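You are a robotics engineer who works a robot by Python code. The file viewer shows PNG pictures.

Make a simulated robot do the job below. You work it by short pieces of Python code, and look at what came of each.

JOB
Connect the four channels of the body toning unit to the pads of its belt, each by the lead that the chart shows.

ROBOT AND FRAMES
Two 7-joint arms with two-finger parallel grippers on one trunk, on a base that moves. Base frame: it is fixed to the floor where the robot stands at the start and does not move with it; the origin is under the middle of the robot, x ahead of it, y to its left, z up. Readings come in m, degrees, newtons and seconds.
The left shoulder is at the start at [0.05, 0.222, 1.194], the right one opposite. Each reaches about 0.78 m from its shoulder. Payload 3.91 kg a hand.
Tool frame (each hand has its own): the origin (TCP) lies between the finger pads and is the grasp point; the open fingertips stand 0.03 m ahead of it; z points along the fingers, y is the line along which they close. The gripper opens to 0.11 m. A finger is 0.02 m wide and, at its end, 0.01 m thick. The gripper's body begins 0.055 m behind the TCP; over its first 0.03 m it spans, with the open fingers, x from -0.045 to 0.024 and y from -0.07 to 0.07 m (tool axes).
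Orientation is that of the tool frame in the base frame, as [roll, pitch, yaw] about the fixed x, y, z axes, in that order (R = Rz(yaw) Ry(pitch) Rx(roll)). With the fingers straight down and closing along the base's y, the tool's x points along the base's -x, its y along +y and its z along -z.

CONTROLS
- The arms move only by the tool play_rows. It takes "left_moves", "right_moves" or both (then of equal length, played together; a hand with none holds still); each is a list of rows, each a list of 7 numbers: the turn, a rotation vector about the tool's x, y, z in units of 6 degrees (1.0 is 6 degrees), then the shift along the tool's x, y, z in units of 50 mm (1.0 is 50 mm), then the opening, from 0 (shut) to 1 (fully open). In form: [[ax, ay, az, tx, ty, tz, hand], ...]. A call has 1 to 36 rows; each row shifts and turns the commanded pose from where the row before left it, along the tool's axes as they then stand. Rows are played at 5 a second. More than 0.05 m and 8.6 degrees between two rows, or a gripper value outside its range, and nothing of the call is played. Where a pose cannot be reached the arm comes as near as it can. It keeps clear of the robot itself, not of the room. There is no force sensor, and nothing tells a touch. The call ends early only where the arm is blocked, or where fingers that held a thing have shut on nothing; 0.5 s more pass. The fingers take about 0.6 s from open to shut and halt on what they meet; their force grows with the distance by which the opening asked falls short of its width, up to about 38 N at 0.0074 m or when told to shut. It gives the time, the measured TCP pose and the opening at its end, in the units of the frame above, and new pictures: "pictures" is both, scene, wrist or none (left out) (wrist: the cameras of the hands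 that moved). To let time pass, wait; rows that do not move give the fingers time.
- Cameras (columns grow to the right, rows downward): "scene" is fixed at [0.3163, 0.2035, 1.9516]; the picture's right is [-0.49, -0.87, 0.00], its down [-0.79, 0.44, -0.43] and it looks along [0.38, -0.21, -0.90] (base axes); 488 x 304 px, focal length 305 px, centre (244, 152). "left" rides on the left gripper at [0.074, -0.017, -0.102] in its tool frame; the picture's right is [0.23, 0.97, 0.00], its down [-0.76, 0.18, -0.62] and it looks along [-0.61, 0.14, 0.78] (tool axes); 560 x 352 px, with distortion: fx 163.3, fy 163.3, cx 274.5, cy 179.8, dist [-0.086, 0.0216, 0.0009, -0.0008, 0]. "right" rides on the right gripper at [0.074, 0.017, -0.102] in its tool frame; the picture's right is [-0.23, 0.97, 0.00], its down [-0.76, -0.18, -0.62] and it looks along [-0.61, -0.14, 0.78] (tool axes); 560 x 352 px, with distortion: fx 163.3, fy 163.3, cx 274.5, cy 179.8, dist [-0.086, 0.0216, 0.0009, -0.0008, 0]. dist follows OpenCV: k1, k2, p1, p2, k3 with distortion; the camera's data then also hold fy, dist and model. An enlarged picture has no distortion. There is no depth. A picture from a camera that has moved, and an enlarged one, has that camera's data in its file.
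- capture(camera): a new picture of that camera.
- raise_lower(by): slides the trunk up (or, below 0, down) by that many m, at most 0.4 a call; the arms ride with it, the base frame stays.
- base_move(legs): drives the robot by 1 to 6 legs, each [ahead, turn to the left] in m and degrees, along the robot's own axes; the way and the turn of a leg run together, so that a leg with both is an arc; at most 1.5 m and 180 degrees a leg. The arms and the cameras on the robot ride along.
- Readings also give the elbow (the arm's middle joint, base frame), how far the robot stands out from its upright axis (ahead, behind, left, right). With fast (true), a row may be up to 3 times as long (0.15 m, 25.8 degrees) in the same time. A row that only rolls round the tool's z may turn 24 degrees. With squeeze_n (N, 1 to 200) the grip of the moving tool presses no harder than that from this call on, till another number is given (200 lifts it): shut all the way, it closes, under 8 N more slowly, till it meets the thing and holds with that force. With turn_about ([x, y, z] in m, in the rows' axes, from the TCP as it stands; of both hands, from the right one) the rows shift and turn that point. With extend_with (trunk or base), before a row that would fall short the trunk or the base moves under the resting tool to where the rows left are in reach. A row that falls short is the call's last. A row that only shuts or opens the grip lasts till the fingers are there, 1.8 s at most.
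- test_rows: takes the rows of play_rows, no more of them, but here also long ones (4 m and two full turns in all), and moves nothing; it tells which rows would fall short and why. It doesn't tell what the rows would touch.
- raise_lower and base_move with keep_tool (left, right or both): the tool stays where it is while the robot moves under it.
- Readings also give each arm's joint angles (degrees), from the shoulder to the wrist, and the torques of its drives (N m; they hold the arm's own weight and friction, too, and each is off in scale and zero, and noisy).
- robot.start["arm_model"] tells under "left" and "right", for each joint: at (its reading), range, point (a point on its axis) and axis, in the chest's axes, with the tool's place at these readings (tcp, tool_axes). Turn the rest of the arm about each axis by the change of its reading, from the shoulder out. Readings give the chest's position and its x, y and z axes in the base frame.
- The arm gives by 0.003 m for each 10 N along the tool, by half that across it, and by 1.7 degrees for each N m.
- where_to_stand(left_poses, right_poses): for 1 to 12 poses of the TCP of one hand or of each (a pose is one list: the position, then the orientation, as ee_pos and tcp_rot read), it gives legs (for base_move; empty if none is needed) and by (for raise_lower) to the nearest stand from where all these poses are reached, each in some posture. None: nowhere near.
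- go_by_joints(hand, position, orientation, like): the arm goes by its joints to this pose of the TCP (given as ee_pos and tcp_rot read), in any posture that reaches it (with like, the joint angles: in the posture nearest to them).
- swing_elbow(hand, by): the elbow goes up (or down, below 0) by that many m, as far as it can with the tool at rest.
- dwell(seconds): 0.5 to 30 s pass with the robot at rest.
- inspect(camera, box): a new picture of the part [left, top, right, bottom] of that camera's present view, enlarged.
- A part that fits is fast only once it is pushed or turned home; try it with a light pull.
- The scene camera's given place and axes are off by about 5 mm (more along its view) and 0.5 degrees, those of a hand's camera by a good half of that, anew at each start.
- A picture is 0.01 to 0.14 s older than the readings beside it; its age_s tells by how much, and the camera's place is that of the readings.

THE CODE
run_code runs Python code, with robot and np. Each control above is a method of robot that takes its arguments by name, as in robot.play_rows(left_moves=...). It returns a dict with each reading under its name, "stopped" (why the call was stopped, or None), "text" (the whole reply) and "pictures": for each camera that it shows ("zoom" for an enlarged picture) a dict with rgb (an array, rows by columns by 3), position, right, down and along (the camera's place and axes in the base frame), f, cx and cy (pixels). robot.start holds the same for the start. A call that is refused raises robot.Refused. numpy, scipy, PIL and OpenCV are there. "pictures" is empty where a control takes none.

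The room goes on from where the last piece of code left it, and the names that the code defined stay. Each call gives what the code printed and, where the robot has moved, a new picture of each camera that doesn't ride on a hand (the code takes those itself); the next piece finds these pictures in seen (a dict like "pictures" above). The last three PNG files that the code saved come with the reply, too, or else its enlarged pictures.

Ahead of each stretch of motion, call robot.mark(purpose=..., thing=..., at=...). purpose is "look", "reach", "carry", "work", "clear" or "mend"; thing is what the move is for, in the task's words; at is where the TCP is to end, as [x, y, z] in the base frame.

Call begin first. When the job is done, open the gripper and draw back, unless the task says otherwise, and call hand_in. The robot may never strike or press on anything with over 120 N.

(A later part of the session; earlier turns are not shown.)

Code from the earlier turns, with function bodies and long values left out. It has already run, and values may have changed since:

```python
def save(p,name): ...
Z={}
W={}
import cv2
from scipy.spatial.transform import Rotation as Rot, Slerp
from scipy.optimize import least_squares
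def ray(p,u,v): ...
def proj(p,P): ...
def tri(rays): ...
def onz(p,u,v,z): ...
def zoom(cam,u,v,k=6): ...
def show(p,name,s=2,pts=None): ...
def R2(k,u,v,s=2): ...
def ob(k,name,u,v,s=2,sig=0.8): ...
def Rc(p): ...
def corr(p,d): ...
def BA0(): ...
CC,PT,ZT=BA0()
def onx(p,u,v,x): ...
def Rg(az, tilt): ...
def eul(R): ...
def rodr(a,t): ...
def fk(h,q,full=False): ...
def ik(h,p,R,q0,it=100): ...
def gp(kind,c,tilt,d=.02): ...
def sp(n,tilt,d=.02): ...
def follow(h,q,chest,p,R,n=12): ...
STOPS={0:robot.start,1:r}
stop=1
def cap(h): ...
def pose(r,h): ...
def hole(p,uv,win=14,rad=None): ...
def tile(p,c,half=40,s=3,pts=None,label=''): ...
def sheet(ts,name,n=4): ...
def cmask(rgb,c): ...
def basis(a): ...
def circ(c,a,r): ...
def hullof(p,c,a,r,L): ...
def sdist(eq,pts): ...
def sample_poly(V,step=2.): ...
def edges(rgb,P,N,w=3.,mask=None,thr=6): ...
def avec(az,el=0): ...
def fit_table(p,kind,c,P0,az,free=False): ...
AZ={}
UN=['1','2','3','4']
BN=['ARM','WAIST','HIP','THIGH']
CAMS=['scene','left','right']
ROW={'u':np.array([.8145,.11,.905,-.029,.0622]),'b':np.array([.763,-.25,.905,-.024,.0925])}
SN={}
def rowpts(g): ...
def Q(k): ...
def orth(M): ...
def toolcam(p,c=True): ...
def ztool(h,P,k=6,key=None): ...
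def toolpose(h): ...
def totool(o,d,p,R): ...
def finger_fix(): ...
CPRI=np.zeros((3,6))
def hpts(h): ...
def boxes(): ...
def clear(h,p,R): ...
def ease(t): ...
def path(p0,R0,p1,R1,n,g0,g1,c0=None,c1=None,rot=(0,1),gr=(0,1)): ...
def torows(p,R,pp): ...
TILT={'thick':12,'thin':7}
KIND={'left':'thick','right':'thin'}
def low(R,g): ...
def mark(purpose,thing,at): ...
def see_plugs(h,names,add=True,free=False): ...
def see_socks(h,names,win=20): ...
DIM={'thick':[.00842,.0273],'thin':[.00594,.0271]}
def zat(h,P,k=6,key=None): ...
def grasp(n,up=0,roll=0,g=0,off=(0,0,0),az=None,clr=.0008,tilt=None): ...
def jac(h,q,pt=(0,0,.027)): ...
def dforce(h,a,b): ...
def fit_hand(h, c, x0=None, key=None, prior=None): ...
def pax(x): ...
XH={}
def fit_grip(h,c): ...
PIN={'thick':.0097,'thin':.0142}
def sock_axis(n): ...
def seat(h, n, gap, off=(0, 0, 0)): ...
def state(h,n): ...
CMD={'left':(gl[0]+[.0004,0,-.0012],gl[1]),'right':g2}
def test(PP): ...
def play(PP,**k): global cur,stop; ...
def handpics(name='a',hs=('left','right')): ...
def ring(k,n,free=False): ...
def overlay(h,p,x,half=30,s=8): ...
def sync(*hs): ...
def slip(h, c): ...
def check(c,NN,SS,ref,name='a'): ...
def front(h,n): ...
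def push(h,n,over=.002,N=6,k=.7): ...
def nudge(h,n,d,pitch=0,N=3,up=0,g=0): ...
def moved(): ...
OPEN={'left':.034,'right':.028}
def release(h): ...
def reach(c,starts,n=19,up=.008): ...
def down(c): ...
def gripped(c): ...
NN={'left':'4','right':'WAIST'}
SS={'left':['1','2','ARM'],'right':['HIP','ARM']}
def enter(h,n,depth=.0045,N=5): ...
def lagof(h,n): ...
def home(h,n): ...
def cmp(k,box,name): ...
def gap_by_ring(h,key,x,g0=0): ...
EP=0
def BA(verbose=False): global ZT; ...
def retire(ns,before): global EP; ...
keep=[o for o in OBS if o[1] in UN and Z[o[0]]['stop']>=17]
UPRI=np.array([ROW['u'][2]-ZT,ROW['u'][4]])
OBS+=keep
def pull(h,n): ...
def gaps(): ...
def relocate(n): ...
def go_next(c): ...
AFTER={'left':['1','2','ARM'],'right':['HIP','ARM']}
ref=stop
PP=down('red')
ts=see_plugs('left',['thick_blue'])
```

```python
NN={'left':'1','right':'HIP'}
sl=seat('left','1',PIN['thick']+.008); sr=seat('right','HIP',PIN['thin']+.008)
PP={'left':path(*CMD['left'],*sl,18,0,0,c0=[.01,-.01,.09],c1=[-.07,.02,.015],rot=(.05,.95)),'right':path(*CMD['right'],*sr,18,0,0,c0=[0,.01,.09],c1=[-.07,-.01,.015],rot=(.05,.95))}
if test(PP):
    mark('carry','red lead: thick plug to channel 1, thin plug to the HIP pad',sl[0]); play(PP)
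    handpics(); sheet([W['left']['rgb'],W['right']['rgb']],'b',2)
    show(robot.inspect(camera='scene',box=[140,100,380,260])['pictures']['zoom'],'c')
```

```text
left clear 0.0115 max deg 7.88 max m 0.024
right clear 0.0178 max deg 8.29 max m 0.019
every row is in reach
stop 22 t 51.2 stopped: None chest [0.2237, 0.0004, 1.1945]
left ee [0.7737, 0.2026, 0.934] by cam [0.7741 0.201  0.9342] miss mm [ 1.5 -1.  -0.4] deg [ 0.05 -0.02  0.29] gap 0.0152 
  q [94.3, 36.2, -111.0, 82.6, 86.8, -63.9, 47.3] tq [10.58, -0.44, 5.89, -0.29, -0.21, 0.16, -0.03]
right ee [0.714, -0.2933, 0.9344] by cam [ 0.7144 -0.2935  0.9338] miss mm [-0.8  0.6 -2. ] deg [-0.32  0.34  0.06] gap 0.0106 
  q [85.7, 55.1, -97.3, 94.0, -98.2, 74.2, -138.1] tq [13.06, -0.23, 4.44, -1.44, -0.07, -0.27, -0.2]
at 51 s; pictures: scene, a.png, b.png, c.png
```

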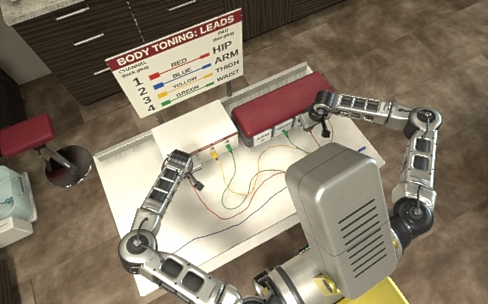

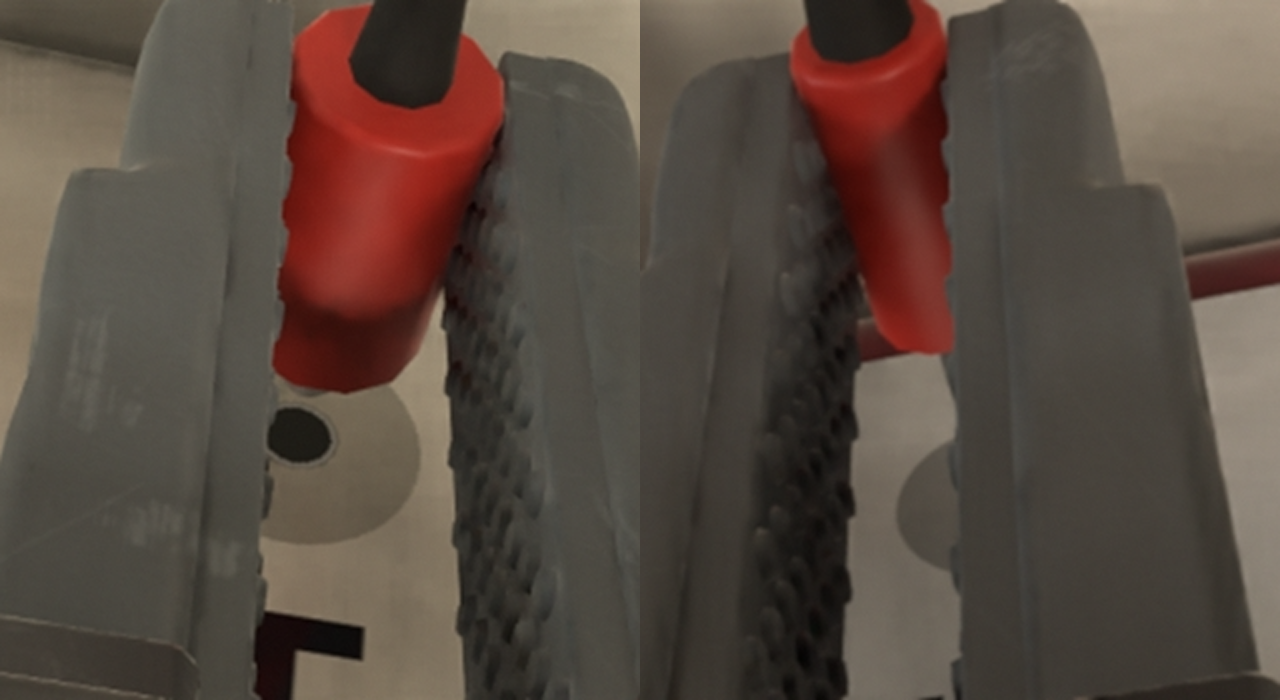

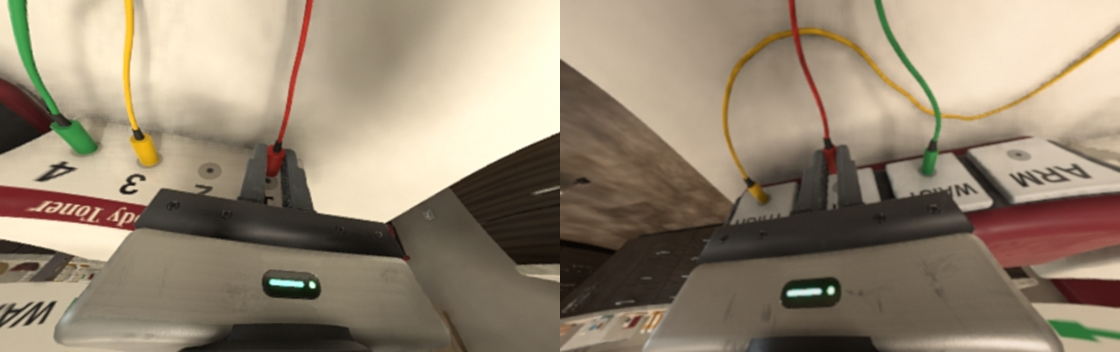

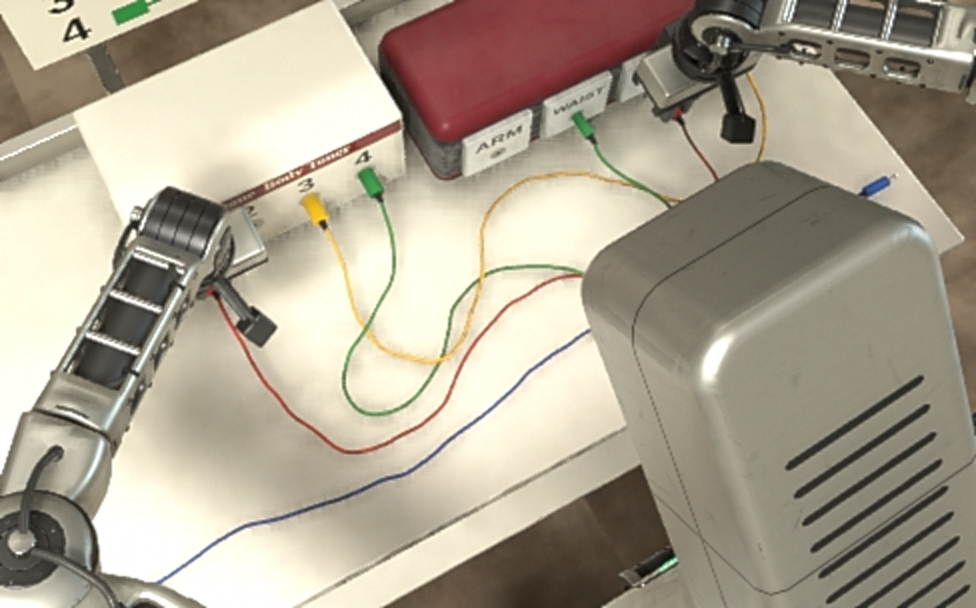

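```python
def see_rings(h,names):
    ts=[]
    for n in names:
        k=f'{h}{stop}_{n}'; zat(h,PT[n],6,k); P0=PT[n].copy(); PT[n]=P0+sock_axis(n)*.00033
        try: uv,x,E,res=ring(k,n)
        except Exception as ex: print(k,'no ring'); continue
        finally: PT[n]=P0
        ok=len(E)>30 and res<.45 and np.abs(x[:2]).max()<.003
        if ok: OBS.append((k,n,*proj(Q(k),P0+np.cross([0,0,1.],sock_axis(n))*x[0]+[0,0,x[1]]),.7))
        print(k,(x[:2]*1000).round(2),len(E),round(res,2),ok); ts.append(tile(Z[k],uv,70,2,E,k))
    return ts
SS={'left':['2'],'right':['ARM']}; ref=stop
check('red',NN,SS,ref)
ts=see_rings('left',['1','3'])+see_rings('right',['HIP','WAIST','THIGH']); sheet(ts,'a',3); BA()
for h,n in NN.items(): state(h,n)
ts=[]
for h in W:
    p=zat('scene',toolpose(h)[0]+[0,0,-.02],6,f'scene{stop}_{h}'); ts.append(overlay(h,p,XH[h]))
sheet(ts,'b',2)
```

```text
left22_2 [286.9 177.9] [286.5 178.1]
right22_ARM [292.1 176.2] [286.  174.5]
BA cost 88.7 193 table 0.8576 unit [ 0.8108  0.1082  0.9074 -0.0227  0.0619] [('S_b2', 4.3)]
('left', 22) [0. 0. 0.] [ 0. -0.  0.]
('right', 22) [-0.01  0.03  0.02] [ 0.0003  0.0003 -0.0003]
left 1 tip (in,left,up) mm [-6.49 -0.68 -0.46] front [-16.19  -0.73  -0.46] yaw,pitch [0.29 0.02]
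   slip [-0.11  0.03] force [0. 0. 0.] lag mm [ 1.5 -0.9 -0.5]
right HIP tip (in,left,up) mm [-8.95  0.93 -1.67] front [-23.15   0.91  -1.59] yaw,pitch [ 0.07 -0.32]
   slip [-0.02  0.12] force [0. 0. 0.] lag mm [-0.8  1.  -1.5]
left22_1 [-0.2   0.14] 79 0.13 True
left22_3 [ 0.07 -0.06] 80 0.16 True
right22_HIP [-0.04  0.19] 49 0.17 True
right22_WAIST [-0.01  0.16] 66 0.22 True
right22_THIGH [0.32 0.19] 42 0.2 True
BA cost 89.9 198 table 0.8576 unit [ 0.8108  0.1082  0.9074 -0.0232  0.0619] [('S_b2', 4.3)]
('left', 22) [ 0.01  0.01 -0.02] [ 0.0002 -0.     -0.0003]
('right', 22) [-0.01  0.01  0.04] [ 0.0003  0.0002 -0.0005]
left 1 tip (in,left,up) mm [-6.8  -0.59 -0.28] front [-16.5   -0.65  -0.28] yaw,pitch [0.34 0.01]
right HIP tip (in,left,up) mm [-9.13  0.9  -1.67] front [-23.33   0.89  -1.59] yaw,pitch [ 0.03 -0.32]
at 51 s; pictures: a.png, b.png
```

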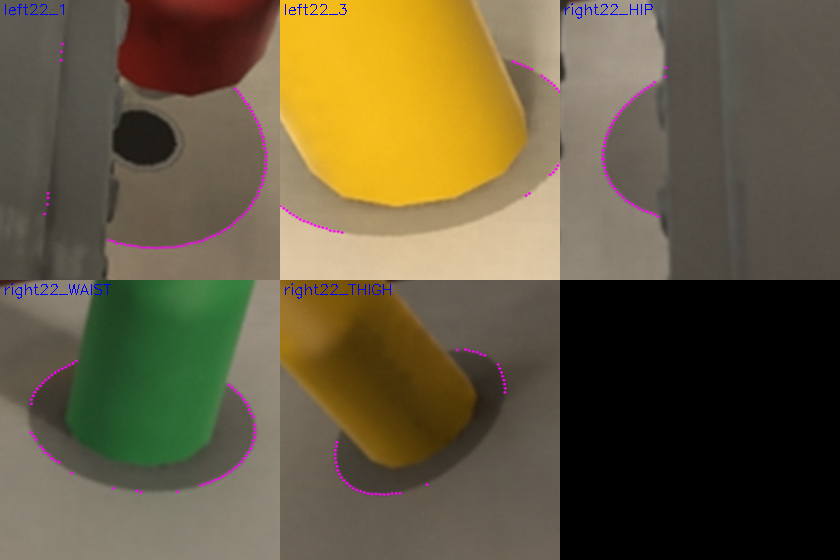

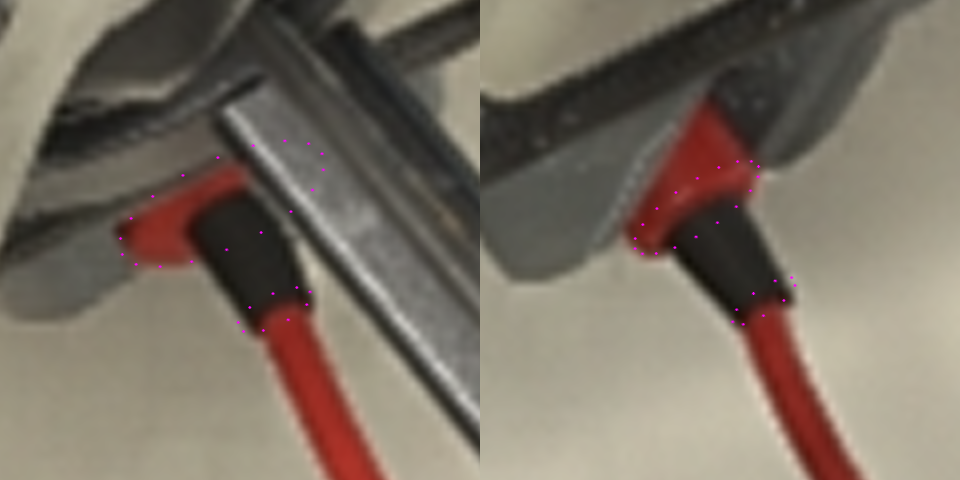

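```python
BIAS={'left':np.array([0,0,-.0004]),'right':np.array([0,.0001,0.0001])}
RS={'left':['3'],'right':['WAIST','THIGH']}
def check(c,NN,SS,ref,name='a'):
    for h in NN: see_socks(h,SS[h],25); see_rings(h,RS[h])
    BA(False)
    for h,n in NN.items(): state(h,n); print('   slip',slip(h,c),'force',dforce(h,ref,stop)[0],'lag mm',((toolpose(h)[0]-CMD[h][0])*1000).round(1))
    handpics(name,tuple(NN))
sync('left','right')
mark('work','push the red plugs into channel 1 and the HIP pad',seat('left','1',0)[0])
play({h:enter(h,n) for h,n in NN.items()}); check('red',NN,SS,ref)
```

```text
stop 23 t 52.7 stopped: None chest [0.2232, 0.0006, 1.1944]
left ee [0.7833, 0.2031, 0.9334] by cam [0.7826 0.2012 0.9356] miss mm [-2.5 -0.5  1.4] deg [0.17 0.08 0.03] gap 0.0152 
  q [93.6, 34.7, -110.2, 79.2, 87.7, -64.2, 44.6] tq [11.2, -1.58, 6.28, -1.01, -0.28, 0.64, -0.12]
right ee [0.7265, -0.2934, 0.9355] by cam [ 0.7275 -0.295   0.9353] miss mm [-0.3 -0.6 -0.5] deg [-0.1  -0.07  0.03] gap 0.0106 
  q [85.6, 53.5, -96.9, 90.5, -97.6, 73.9, -139.9] tq [16.28, -0.51, 5.07, -2.79, -0.75, -0.63, -0.21]
left23_2 [290.2 178. ] [284.7 180.4]
left23_3 [-0.84  0.98] 87 0.55 False
right23_ARM [294.5 173.1] [289.5 176.3]
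right23_WAIST [-0.74  0.6 ] 57 0.25 True
right23_THIGH [-0.11  0.51] 41 0.22 True
BA cost 91.5 202 table 0.8577 unit [ 0.8108  0.1081  0.9074 -0.0233  0.0619] [('S_b2', 4.3)]
('left', 23) [0.02 0.03 0.01] [ 0.0006 -0.0003  0.0002]
('right', 23) [ 0.02  0.03 -0.  ] [ 0.0002 -0.0004 -0.0002]
left 1 tip (in,left,up) mm [1.69 0.35 0.39] front [-8.01  0.34  0.41] yaw,pitch [ 0.06 -0.1 ]
   slip [-0.12  0.06] force [-2.3  1.2  0.4] lag mm [-2.7  0.2  0.9]
right HIP tip (in,left,up) mm [ 3.89 -0.08 -0.52] front [-10.31  -0.09  -0.53] yaw,pitch [0.06 0.05]
   slip [0.07 0.05] force [-3.2  1.6 -3. ] lag mm [-0.6 -0.2 -0.6]
at 53 s; pictures: scene, a.png
```

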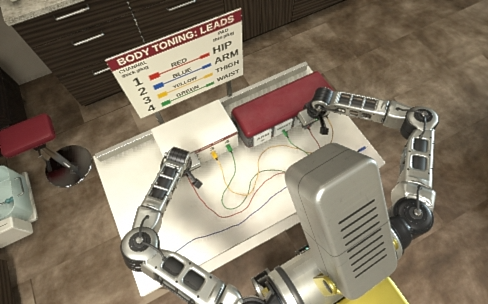

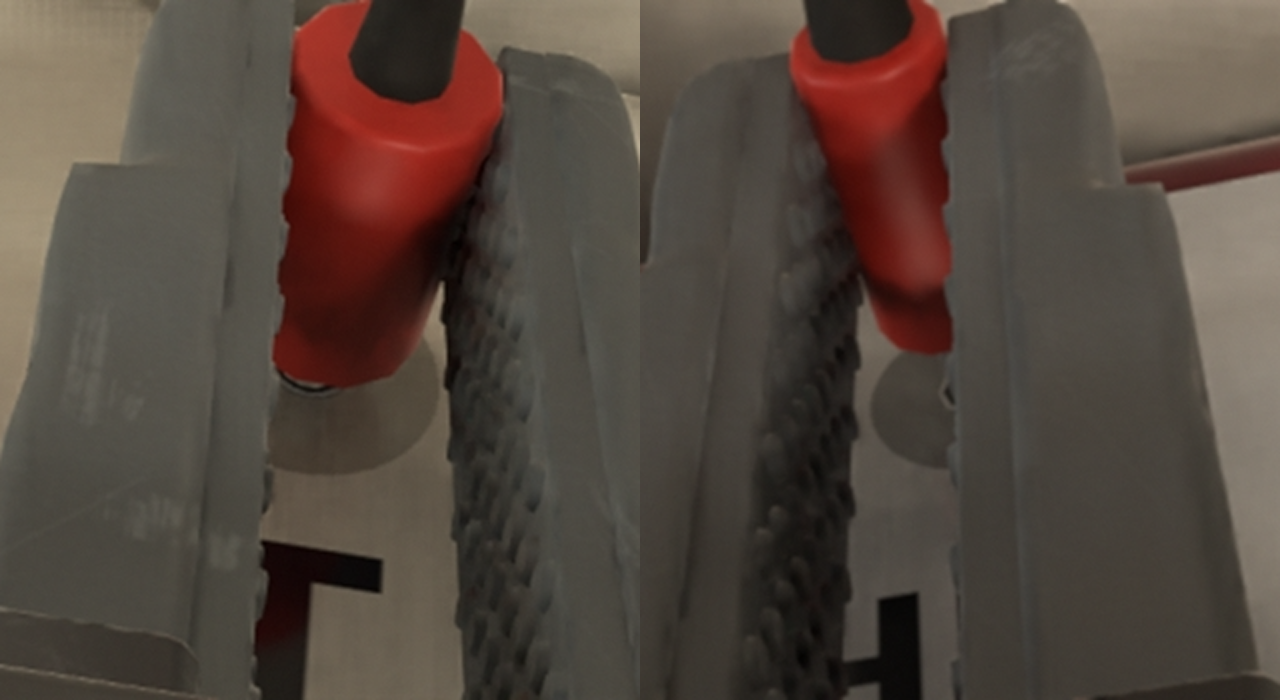

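```python
G={h:gap_by_ring(h,f'{h}{stop}_front',XH[h],g0)[0]/1000 for h,g0 in (('left',.007),('right',.010))}; print(G)
EXTRA={'left':.0056,'right':.0052}
def home(h,n): return nudge(h,n,G[h]+EXTRA[h],1.2,7,up=0)
assert all(.005<g<.013 for g in G.values())
play({h:home(h,n) for h,n in NN.items()}); nob=len(OBS); check('red',NN,SS,ref); sheet(gaps(),'b',2); pu2=cmp('unit',[145,95,265,185],'c')
```

```text
{'left': np.float64(0.0078), 'right': np.float64(0.01145)}
stop 24 t 54.3 stopped: None chest [0.2203, 0.0005, 1.1946]
left ee [0.7911, 0.2025, 0.934] by cam [0.7921 0.2012 0.9342] miss mm [-5.9 -0.1  0.4] deg [0.38 1.03 0.  ] gap 0.0152 
  q [92.8, 33.2, -109.7, 76.1, 87.9, -64.3, 43.2] tq [12.98, -2.28, 7.65, -3.86, -1.39, 2.26, -0.16]
right ee [0.7387, -0.2941, 0.9352] by cam [ 0.7384 -0.2954  0.9346] miss mm [-5.4 -0.6 -0.8] deg [-0.21  1.02  0.14] gap 0.0106 
  q [85.3, 51.4, -96.6, 86.7, -97.1, 74.0, -141.8] tq [19.83, -0.89, 6.48, -5.44, -2.69, -2.51, -0.25]
left24_2 [289.3 178.4] [289.  183.1]
left24_3 [0.69 1.01] 93 0.22 True
right24_ARM [299.1 173.7] [286.1 178.5]
right24_WAIST [-1.26  0.45] 49 0.15 True
right24_THIGH [0.38 0.42] 48 0.15 True
BA cost 94.3 207 table 0.8577 unit [ 0.8109  0.1081  0.9074 -0.0234  0.0619] [('S_b2', 4.3)]
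('left', 24) [ 0.03 -0.   -0.  ] [ 0.0002 -0.0006 -0.0003]
('right', 24) [ 0.01  0.02 -0.01] [ 0.0003 -0.0003 -0.0011]
left 1 tip (in,left,up) mm [10.74  0.02 -0.8 ] front [ 1.04  0.02 -0.82] yaw,pitch [0.   0.13]
   slip [0.03 0.09] force [-12.9   2.    2.6] lag mm [-6.5 -0.1  0.1]
right HIP tip (in,left,up) mm [14.35 -0.07 -0.47] front [ 0.15 -0.11 -0.51] yaw,pitch [0.16 0.18]
   slip [-0.03  0.09] force [-15.9   3.7  -1.6] lag mm [-6.2 -0.  -0.2]
gap by ring [np.float64(0.2), np.float64(0.9)]
at 54 s; pictures: scene, a.png, b.png, c.png
```

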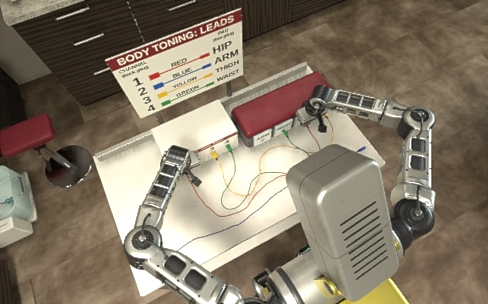

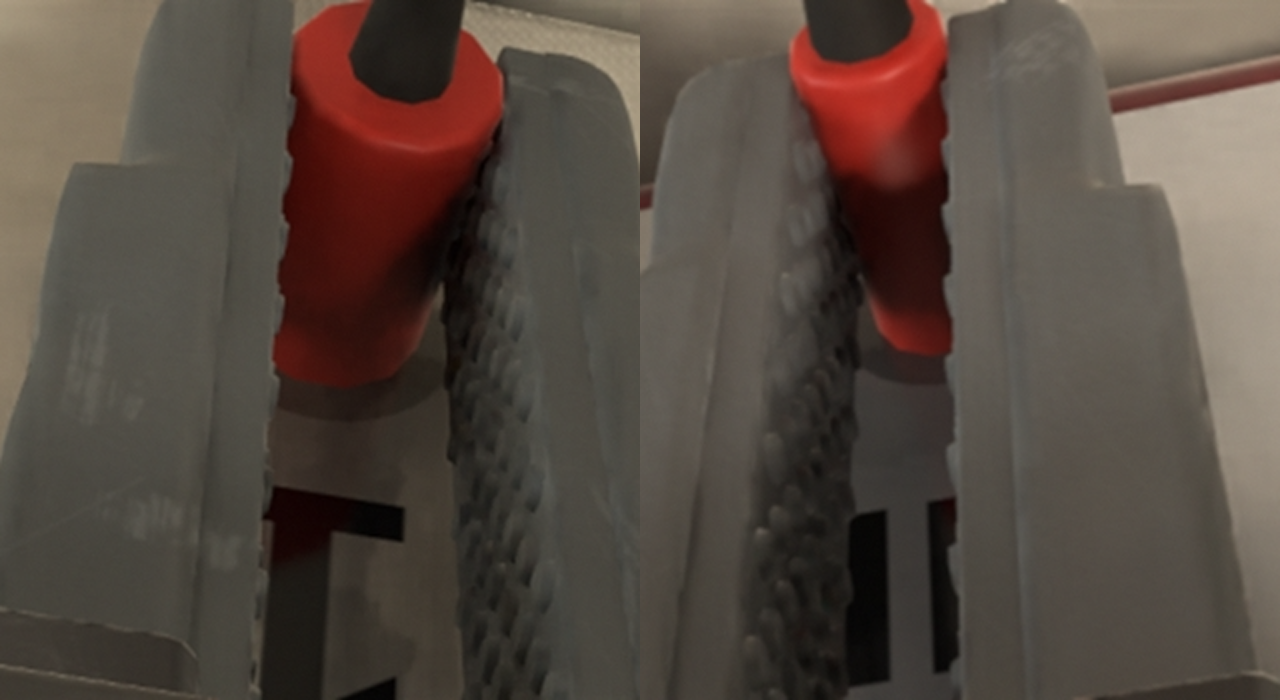

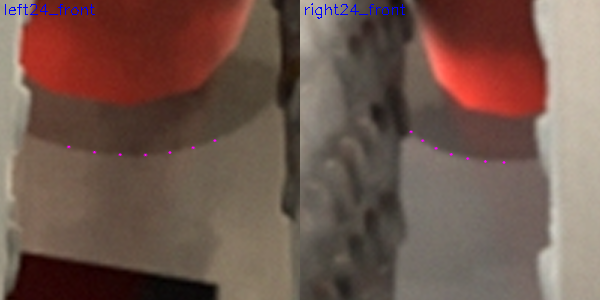

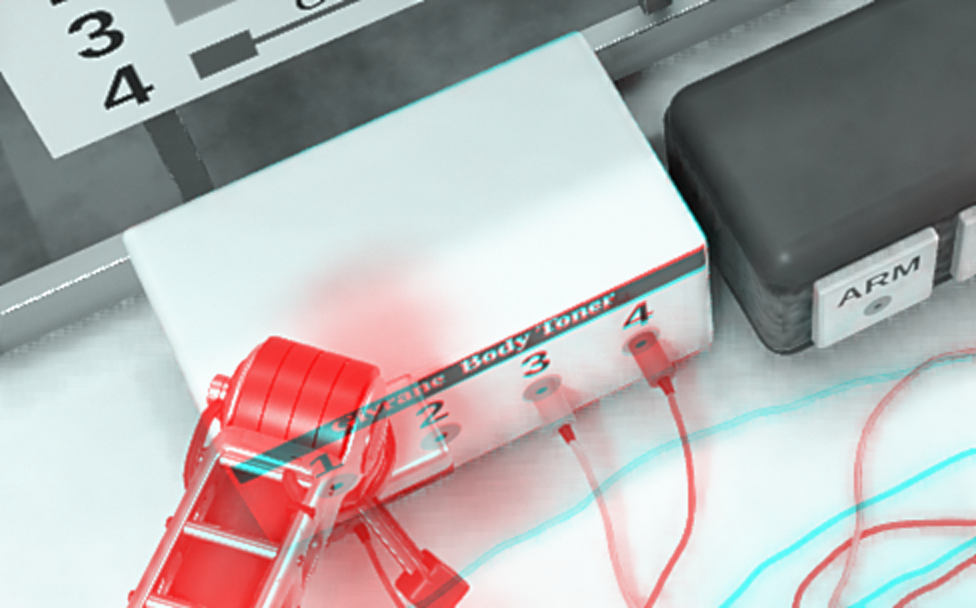

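```python
def pull(h,n): return nudge(h,n,-lagof(h,n)-.002,-1.2,4)
mark('work','light pull on the red plugs',toolpose('left')[0])
play({h:pull(h,n) for h,n in NN.items()}); check('red',NN,SS,ref); gaps()
sheet([zat('scene',PT[n],5)['rgb'] for n in ('thick_blue','thin_blue')],'b',2)
_=see_plugs('scene',['thin_blue'],False)
```

```text
stop 25 t 55.3 stopped: None chest [0.2247, -0.0008, 1.1935]
left ee [0.7914, 0.2027, 0.9341] by cam [0.7916 0.2015 0.9349] miss mm [ 2.1 -0.   0.6] deg [ 0.06 -0.05  0.2 ] gap 0.0152 
  q [94.0, 33.6, -111.1, 77.1, 88.9, -63.6, 43.7] tq [10.15, -0.74, 5.77, 0.04, 0.27, 0.12, -0.13]
right ee [0.7387, -0.2941, 0.9353] by cam [ 0.7384 -0.2955  0.9346] miss mm [ 2.8 -0.8 -1.2] deg [-0.16 -0.13  0.09] gap 0.0106 
  q [86.4, 52.0, -97.8, 87.9, -96.7, 73.6, -141.2] tq [16.27, -0.58, 4.97, -0.92, 0.19, -0.36, -0.21]
left25_2 [289.9 179. ] [289.4 183.7]
left25_3 [0.41 1.12] 92 0.19 True
right25_ARM [299.8 175.2] [287.3 179.7]
right25_WAIST [-1.31  0.51] 61 0.2 True
right25_THIGH [0.24 0.34] 50 0.17 True
BA cost 97.0 212 table 0.8577 unit [ 0.8109  0.1081  0.9075 -0.0234  0.0619] [('S_b2', 4.3)]
('left', 25) [0.03 0.01 0.02] [ 0.     -0.0007  0.0001]
('right', 25) [ 0.01  0.01 -0.02] [ 0.0004 -0.0003 -0.001 ]
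left 1 tip (in,left,up) mm [10.43  0.21 -0.5 ] front [ 0.73  0.17 -0.5 ] yaw,pitch [0.21 0.02]
   slip [0.03 0.08] force [1.5 1.  0.2] lag mm [ 1.7 -0.1 -0. ]
right HIP tip (in,left,up) mm [14.36 -0.04 -0.55] front [ 0.16 -0.07 -0.58] yaw,pitch [0.11 0.13]
   slip [-0.04  0.09] force [ 1.2 -1.  -5.3] lag mm [ 2.  -0.2 -0.7]
gap by ring [np.float64(0.2), np.float64(0.9)]
scene25_thin_blue [ 0.5516 -0.4434  0.8636] d mm [ 0. -0.  0.] az -90.7 -90.5 11.88 27.1 54 0.26
at 55 s; pictures: scene, a.png, b.png
```

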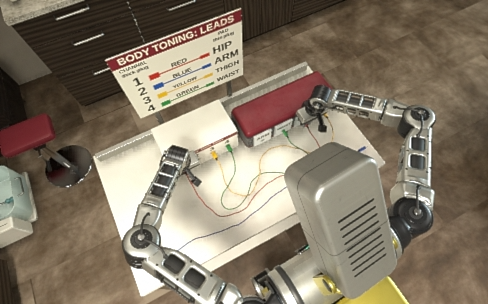

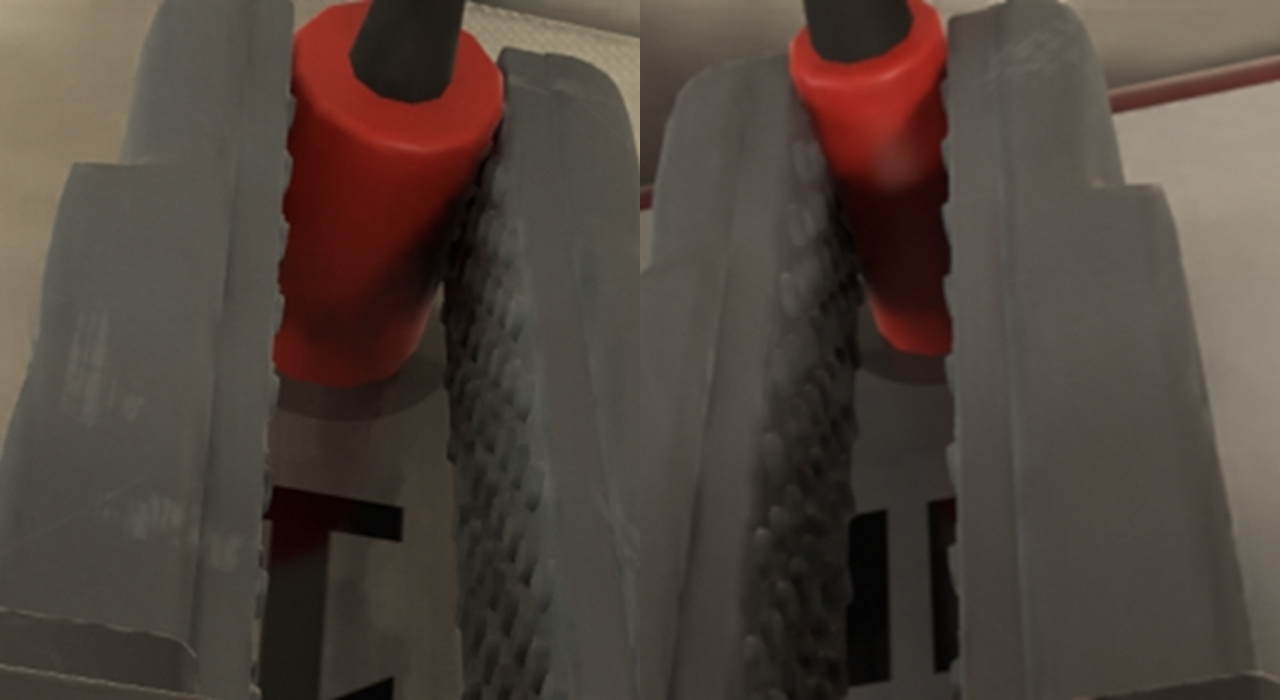

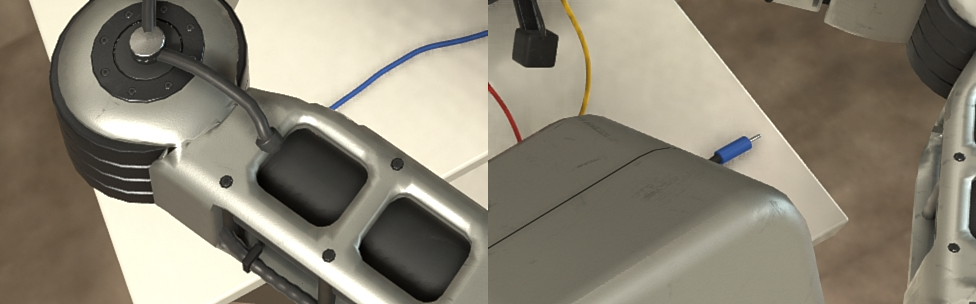

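```python
p=robot.inspect(camera='scene',box=[115,190,195,270])['pictures']['zoom']; m1=cmask(p['rgb'],'blue'); m0=cmask(Z['pl']['rgb'],'blue'); same=(m1&m0).sum()/m1.sum(); print('blue cable overlap',same,m1.sum())
if same>.6:
    AFTER={'left':['2'],'right':['ARM']}
    go_next('blue')
```

```text
blue cable overlap 0.05 520
at 55 s; pictures: 421_zoom.png
```

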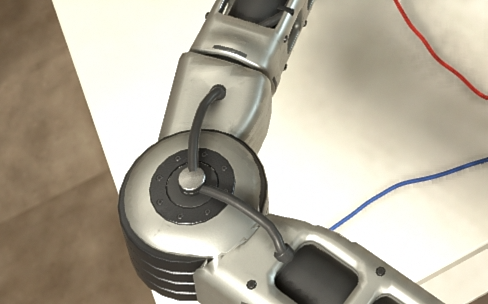

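```python
def reach(c,starts,n=19):
    out={}
    for h in W:
        t=grasp(f'{KIND[h]}_{c}',.024 if h=='left' else .008,clr=.001); out[h]=path(*starts[h],*t,n,OPEN[h],OPEN[h],c0=[-.06 if h=='left' else -.04,0,.015],c1=[0,0,.07],rot=(.03,.93))
    return out
AFTER={'left':['2'],'right':['ARM']}
go_next('blue')
```

```text
left clear 0.008 max deg 7.93 max m 0.032
right clear 0.013 max deg 7.78 max m 0.025
every row is in reach
stop 26 t 56.8 stopped: None chest [0.2237, 0.0, 1.1945]
left ee [0.7776, 0.2018, 0.9635] by cam [0.7793 0.2025 0.9642] miss mm [1.8 1.  0. ] deg [ 0.07 -0.09 -0.35] gap 0.0341 
  q [97.3, 36.3, -109.8, 82.5, 89.2, -66.9, 45.2] tq [10.37, -1.2, 5.74, -0.96, -0.05, 0.12, -0.14]
right ee [0.7237, -0.2953, 0.9671] by cam [ 0.7242 -0.2939  0.9675] miss mm [0.6 0.8 1.7] deg [-0.2  -0.17  0.29] gap 0.0286 
  q [89.5, 54.7, -96.4, 92.7, -95.6, 77.6, -139.7] tq [14.53, -0.27, 4.3, -2.15, 0.12, -0.11, -0.29]
left26_2 [289.3 182.3] [296.4 187.8]
right26_ARM [284.1 176.3] [293.4 178.3]
stop 27 t 61.0 stopped: None chest [0.2228, -0.0004, 1.1928]
left ee [0.561, 0.3973, 0.9164] by cam [0.5636 0.3962 0.9182] miss mm [1.4 0.8 1.7] deg [ 0.27  0.28 -0.34] gap 0.0341 
  q [102.3, 81.0, -122.1, 119.3, 72.0, -79.6, 130.2] tq [5.15, -1.93, 5.32, 0.98, -0.15, -0.11, -0.13]
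right ee [0.5526, -0.4379, 0.8993] by cam [ 0.5515 -0.4377  0.9003] miss mm [-0.1 -0.4 -0.3] deg [ 0.03 -0.33  0.08] gap 0.0286 
  q [79.8, 88.6, -100.4, 113.8, -105.5, 74.3, -61.1] tq [5.85, 0.34, 4.14, -0.84, -0.17, -0.14, -0.25]
at 61 s; pictures: scene, a.png, b.png, c.png
```

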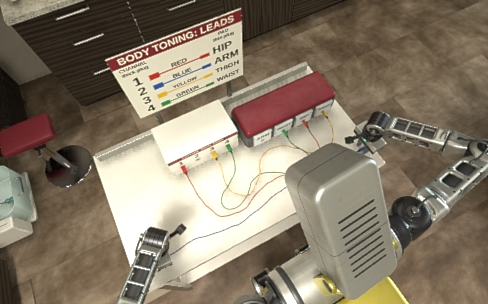

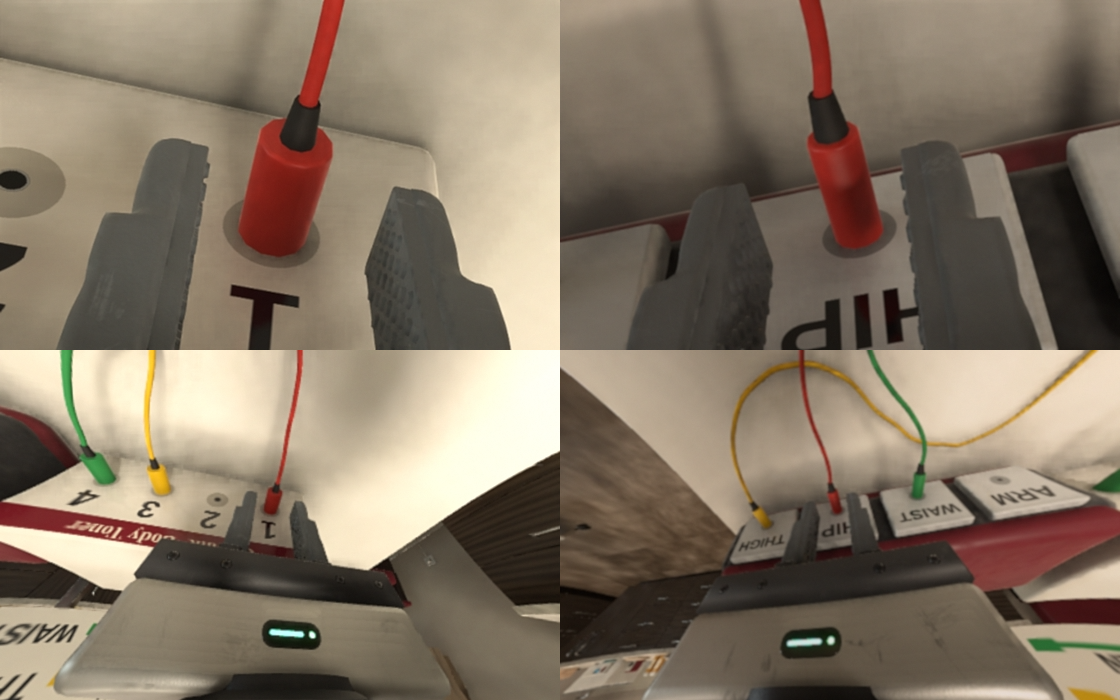

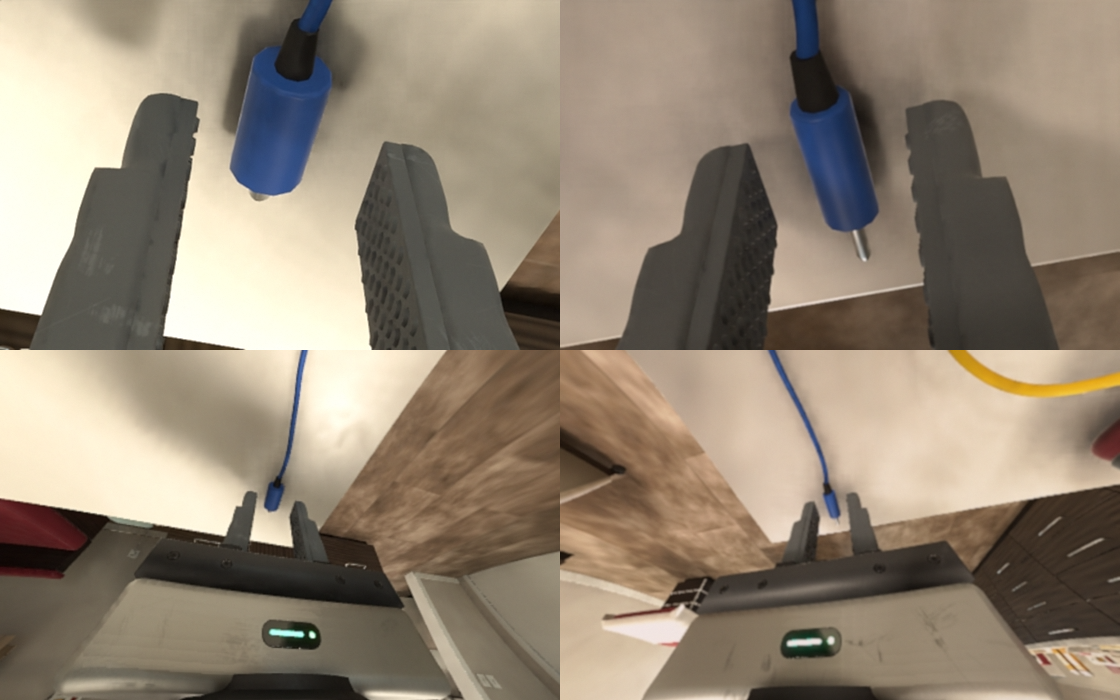

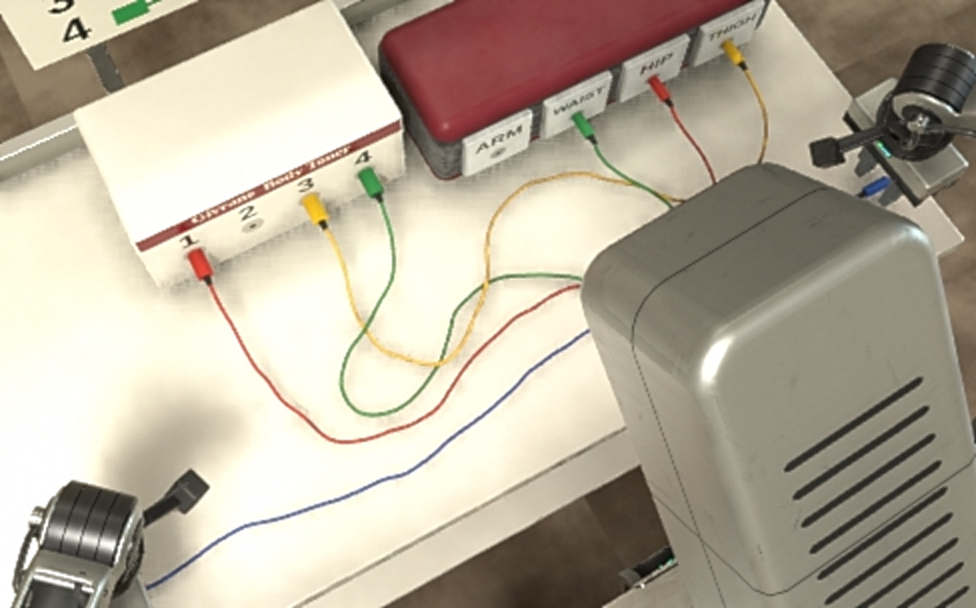

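```python
def tp_at(h,s):
    k=next(k for k in Z if Z[k].get('cam')==h and Z[k].get('stop')==s); w=Q(k); t=toolcam(Z[k]); R=Rc(w)@Rc(t).T; return w['position']-R@t['position']
def alt(h,s): return np.array([STOPS[s][h+'_ee_pos'][2],fk(h,STOPS[s][h+'_joint angles'])[0][2]+1.1935])
OFFZ={}
for h in W:
    d=np.array([tp_at(h,s)[2]-alt(h,s) for s in (2,3,4,5,6,13,14,15,16,22)]); OFFZ[h]=d.mean(0); print(h,d.mean(0),d.std(0))
def fuse(h):
    z0=toolpose(h)[0][2]; dz=np.mean(np.r_[z0,alt(h,stop)+OFFZ[h]])-z0; SN[h,stop]=SN.get((h,stop),np.zeros(6))+np.r_[0,0,0,Rc(W[h]).T@[0,0,dz]]; print(h,'z',round(z0,4),alt(h,stop)+OFFZ[h])
retire(['thick_blue'],stop); see_plugs('right',['thin_blue']); BA(); fuse('left'); fuse('right')
for h in W:
    n=KIND[h]+'_blue'; k=f'{h}{stop}_{n}'; zat(h,PT[n],6,k); C,az,r_,L,E,res=fit_table(Q(k),KIND[h],'blue',PT[n],AZ[n],True); print(n,C,(C-PT[n])*1000,np.degrees(az),r_,L,res); PT[n]=C; AZ[n]=az
sync('left','right'); ref=stop; PP={}
for h in W:
    t=grasp(f'{KIND[h]}_blue',0,clr=.0006); PP[h]=path(*CMD[h],*t,5,OPEN[h],OPEN[h]-.008,c1=[0,0,.008 if h=='left' else .003])+[(*t,0)]
mark('reach','the two plugs of the blue lead',PP['left'][-1][0]); play(PP); fuse('left'); fuse('right'); gripped('blue')
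```

```text
left [0.0005 0.0007] [0.0006 0.0005]
right [-0.0005 -0.0002] [0.0006 0.0003]
right27_thin_blue [ 0.5506 -0.4426  0.8636] d mm [-0.9  0.8  0. ] az -90.8 -90.5 11.88 27.1 143 0.44
BA cost 103.0 215 table 0.8577 unit [ 0.811   0.1082  0.9075 -0.0234  0.0619] [('S_b2', 4.3)]
('right', 27) [-0.02  0.04  0.01] [0.0008 0.0004 0.0001]
left z 0.9182 [0.9169 0.9185]
right z 0.9006 [0.8988 0.9013]
thick_blue [0.5638 0.4077 0.8661] [ 1.4457 -0.0425  0.    ] 89.37074140860351 0.008431904159672375 0.027265619701140966 0.27679784934201734
thin_blue [ 0.5513 -0.4431  0.8636] [-0.1643  0.176   0.    ] -90.64634144892736 0.0056946830614989195 0.027416566051472576 0.3275629729660574
stop 28 t 62.8 stopped: None chest [0.2228, -0.0004, 1.1927]
left ee [0.5619, 0.4002, 0.891] by cam [0.5626 0.4003 0.8914] miss mm [-1.1 -0.2 -1.2] deg [-0.11 -0.1   0.28] gap 0.0151 
  q [98.6, 79.9, -123.4, 117.1, 69.8, -74.9, 131.5] tq [5.07, -2.25, 5.14, 0.83, -0.17, -0.04, -0.06]
right ee [0.5527, -0.4377, 0.8927] by cam [ 0.552  -0.4373  0.8925] miss mm [0.5 0.7 0.3] deg [ 0.33  0.18 -0.33] gap 0.0105 
  q [78.9, 87.8, -100.9, 113.0, -105.5, 73.3, -60.5] tq [6.37, 0.83, 3.95, -0.97, -0.06, -0.13, -0.22]
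left z 0.8914 [0.8915 0.8928]
right z 0.8925 [0.8922 0.8934]
left free [-2.    0.02 27.77] [-0.6 12.4] 0.44 on table [-1.51 -0.09 26.95] [-0.3 12.3] 0.56
[0.5626 0.4003 0.8919] [-0.4 -0.   0.9]
right free [-3.74 -0.84 32.07] [0.7 3.1] 0.56 on table [-2.32 -0.44 29.56] [0.1 6.7] 0.38
[ 0.552  -0.4373  0.8927] [ 0.3 -0.1 -0.6]
at 63 s; pictures: scene, a.png
```

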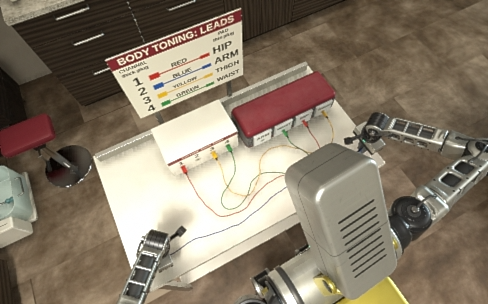

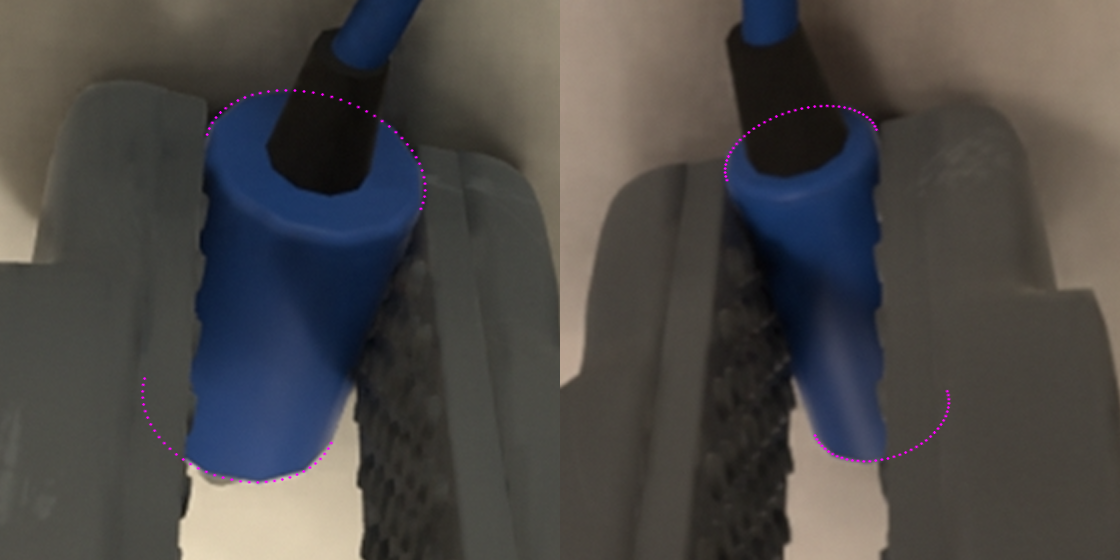

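```python
NN={'left':'2','right':'ARM'}
sl=seat('left','2',PIN['thick']+.008); sr=seat('right','ARM',PIN['thin']+.008)
PP={'left':path(*CMD['left'],*sl,19,0,0,c0=[.01,-.02,.12],c1=[-.08,0,.04],rot=(.05,.95)),'right':path(*CMD['right'],*sr,19,0,0,c0=[.005,.03,.12],c1=[-.09,0,.035],rot=(.05,.95))}
for h in W: print([p.round(3).tolist() for p,R,g in PP[h][1::2]])
if test(PP):
    mark('carry','blue lead: thick plug to channel 2, thin plug to the ARM pad',sl[0]); play(PP)
    handpics(); sheet([W['left']['rgb'],W['right']['rgb']],'b',2)
    show(robot.inspect(camera='scene',box=[140,100,380,260])['pictures']['zoom'],'c')
```

```text
[[0.565, 0.398, 0.903], [0.571, 0.386, 0.928], [0.587, 0.356, 0.953], [0.615, 0.307, 0.969], [0.652, 0.248, 0.973], [0.693, 0.195, 0.966], [0.729, 0.159, 0.953], [0.757, 0.143, 0.941], [0.771, 0.14, 0.934]]
[[0.552, -0.434, 0.903], [0.556, -0.418, 0.927], [0.566, -0.379, 0.953], [0.584, -0.318, 0.969], [0.611, -0.245, 0.972], [0.643, -0.178, 0.965], [0.675, -0.134, 0.954], [0.702, -0.114, 0.943], [0.718, -0.11, 0.937]]
left clear 0.0095 max deg 7.93 max m 0.035
right clear 0.0178 max deg 7.8 max m 0.04
every row is in reach
stop 29 t 67.3 stopped: None chest [0.2245, 0.0, 1.195]
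left ee [0.7724, 0.1413, 0.9345] by cam [0.7733 0.1403 0.9337] miss mm [0.1 0.3 0.2] deg [-0.25 -0.03  0.05] gap 0.0151 
  q [93.5, 28.1, -110.0, 81.0, 85.9, -64.7, 54.1] tq [10.69, 0.15, 6.08, -0.83, -0.06, 0.2, -0.09]
right ee [0.7211, -0.1088, 0.9368] by cam [ 0.72   -0.1101  0.9364] miss mm [0.1 0.2 0.3] deg [-0.08 -0.07 -0.06] gap 0.0105 
  q [85.6, 28.8, -96.8, 89.6, -100.0, 78.1, -116.1] tq [16.25, -0.45, 4.29, -0.77, -0.11, -0.19, -0.17]
at 67 s; pictures: scene, a.png, b.png, c.png
```

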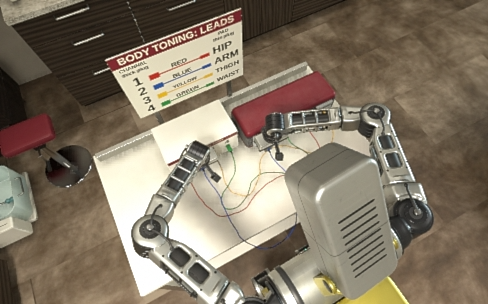

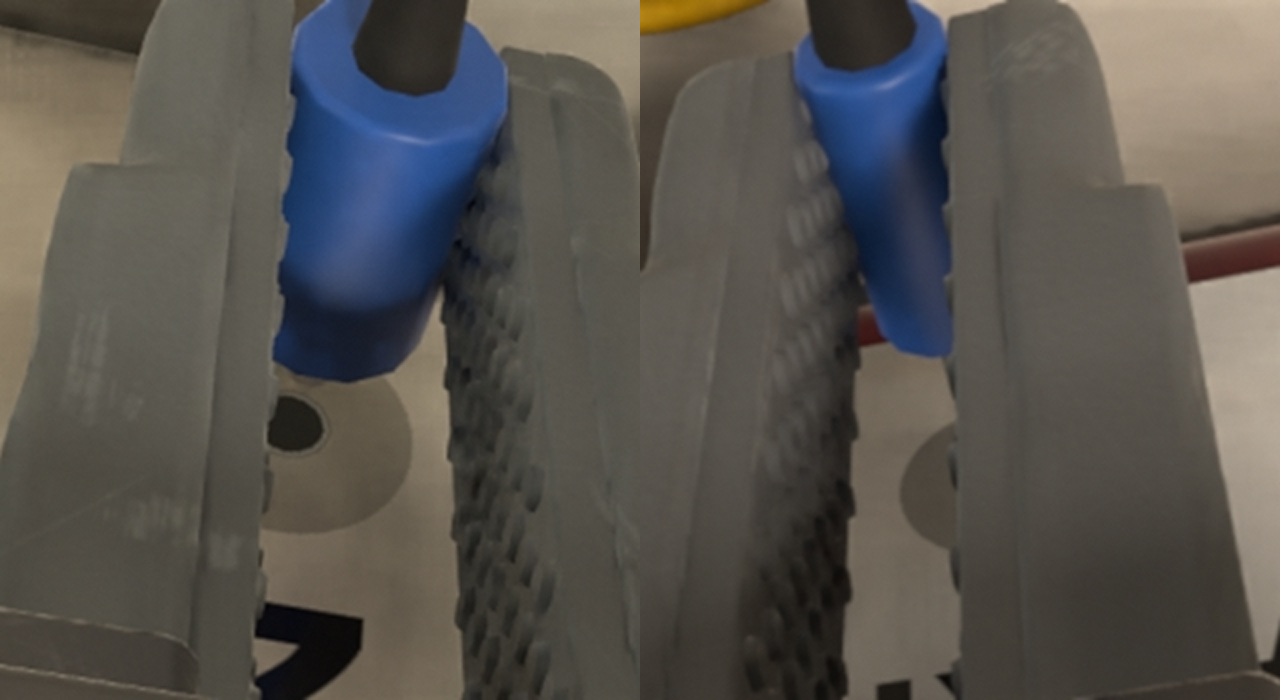

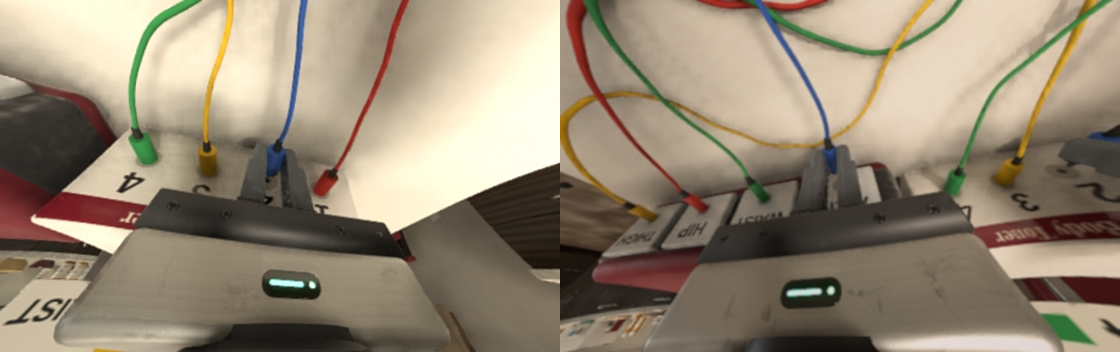

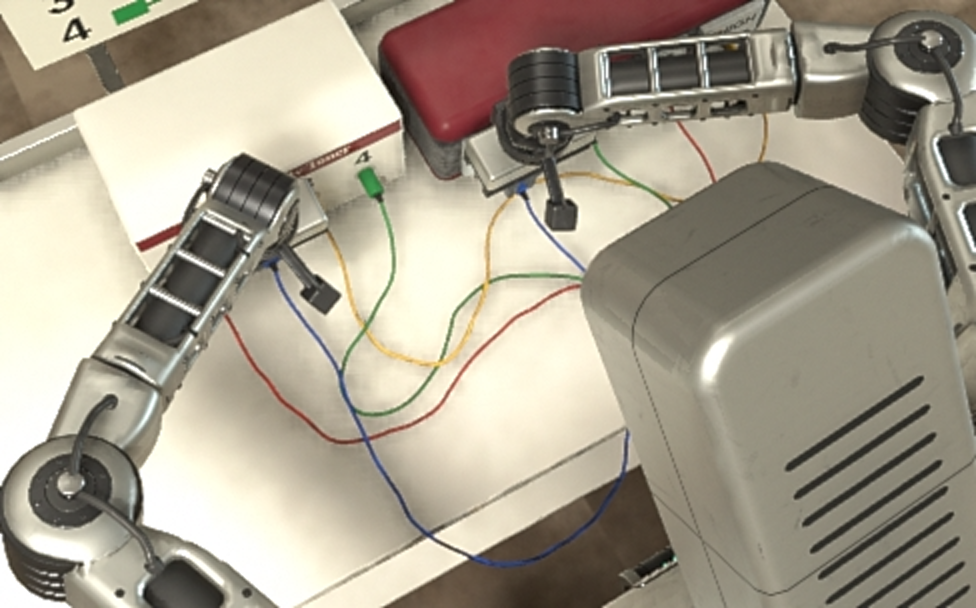

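```python
SS={'left':[],'right':[]}; RS={'left':['1','2','3','4'],'right':['ARM','WAIST','HIP','4','3']}; ref=stop
check('blue',NN,SS,ref)
ts=[]
for h in W:
    p=zat('scene',toolpose(h)[0]+[0,0,-.02],6,f'scene{stop}_{h}'); ts.append(overlay(h,p,XH[h]))
    x,E,res=fit_hand(h,'blue',XH[h]); print(h,'free',(x[:3]*1000).round(2),np.degrees(x[3:]*100).round(1),round(res,2),len(E))
sheet(ts,'a',2)
```

```text
left29_1 [-0.04 -0.34] 101 0.19 True
left29_2 [ 0.13 -0.34] 74 0.14 True
left29_3 [ 0.06 -0.51] 105 0.29 True
left29_4 [-0.04 -0.63] 141 0.24 True
right29_ARM [-0.48  0.06] 48 0.13 True
right29_WAIST [-0.49 -0.06] 35 0.16 True
right29_HIP [-0.39 -0.16] 41 0.15 True
right29_4 [-0.68  0.14] 75 0.12 True
right29_3 [-0.83  0.26] 93 0.19 True
BA cost 104.5 224 table 0.8577 unit [ 0.811   0.1081  0.9075 -0.0239  0.0619] [('S_b2', 4.3)]
('left', 29) [-0.01  0.01 -0.04] [-0.0001  0.0003 -0.0003]
('right', 29) [ 0.    0.   -0.04] [ 0.0004 -0.0001 -0.0002]
left 2 tip (in,left,up) mm [-7.91  0.11  0.64] front [-17.61   0.1    0.63] yaw,pitch [0.11 0.05]
   slip [-0.09 -0.02] force [0. 0. 0.] lag mm [0.1 0.2 0.6]
right ARM tip (in,left,up) mm [-7.98  0.61  0.37] front [-22.18   0.62   0.35] yaw,pitch [-0.03  0.07]
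   slip [0.05 0.04] force [0. 0. 0.] lag mm [0.  0.7 0.3]
left free [-2.5   0.09 28.63] [-0.7 10.9] 0.61 115
right free [-4.06 -0.99 32.57] [0.3 3. ] 0.74 107
at 67 s; pictures: a.png
```

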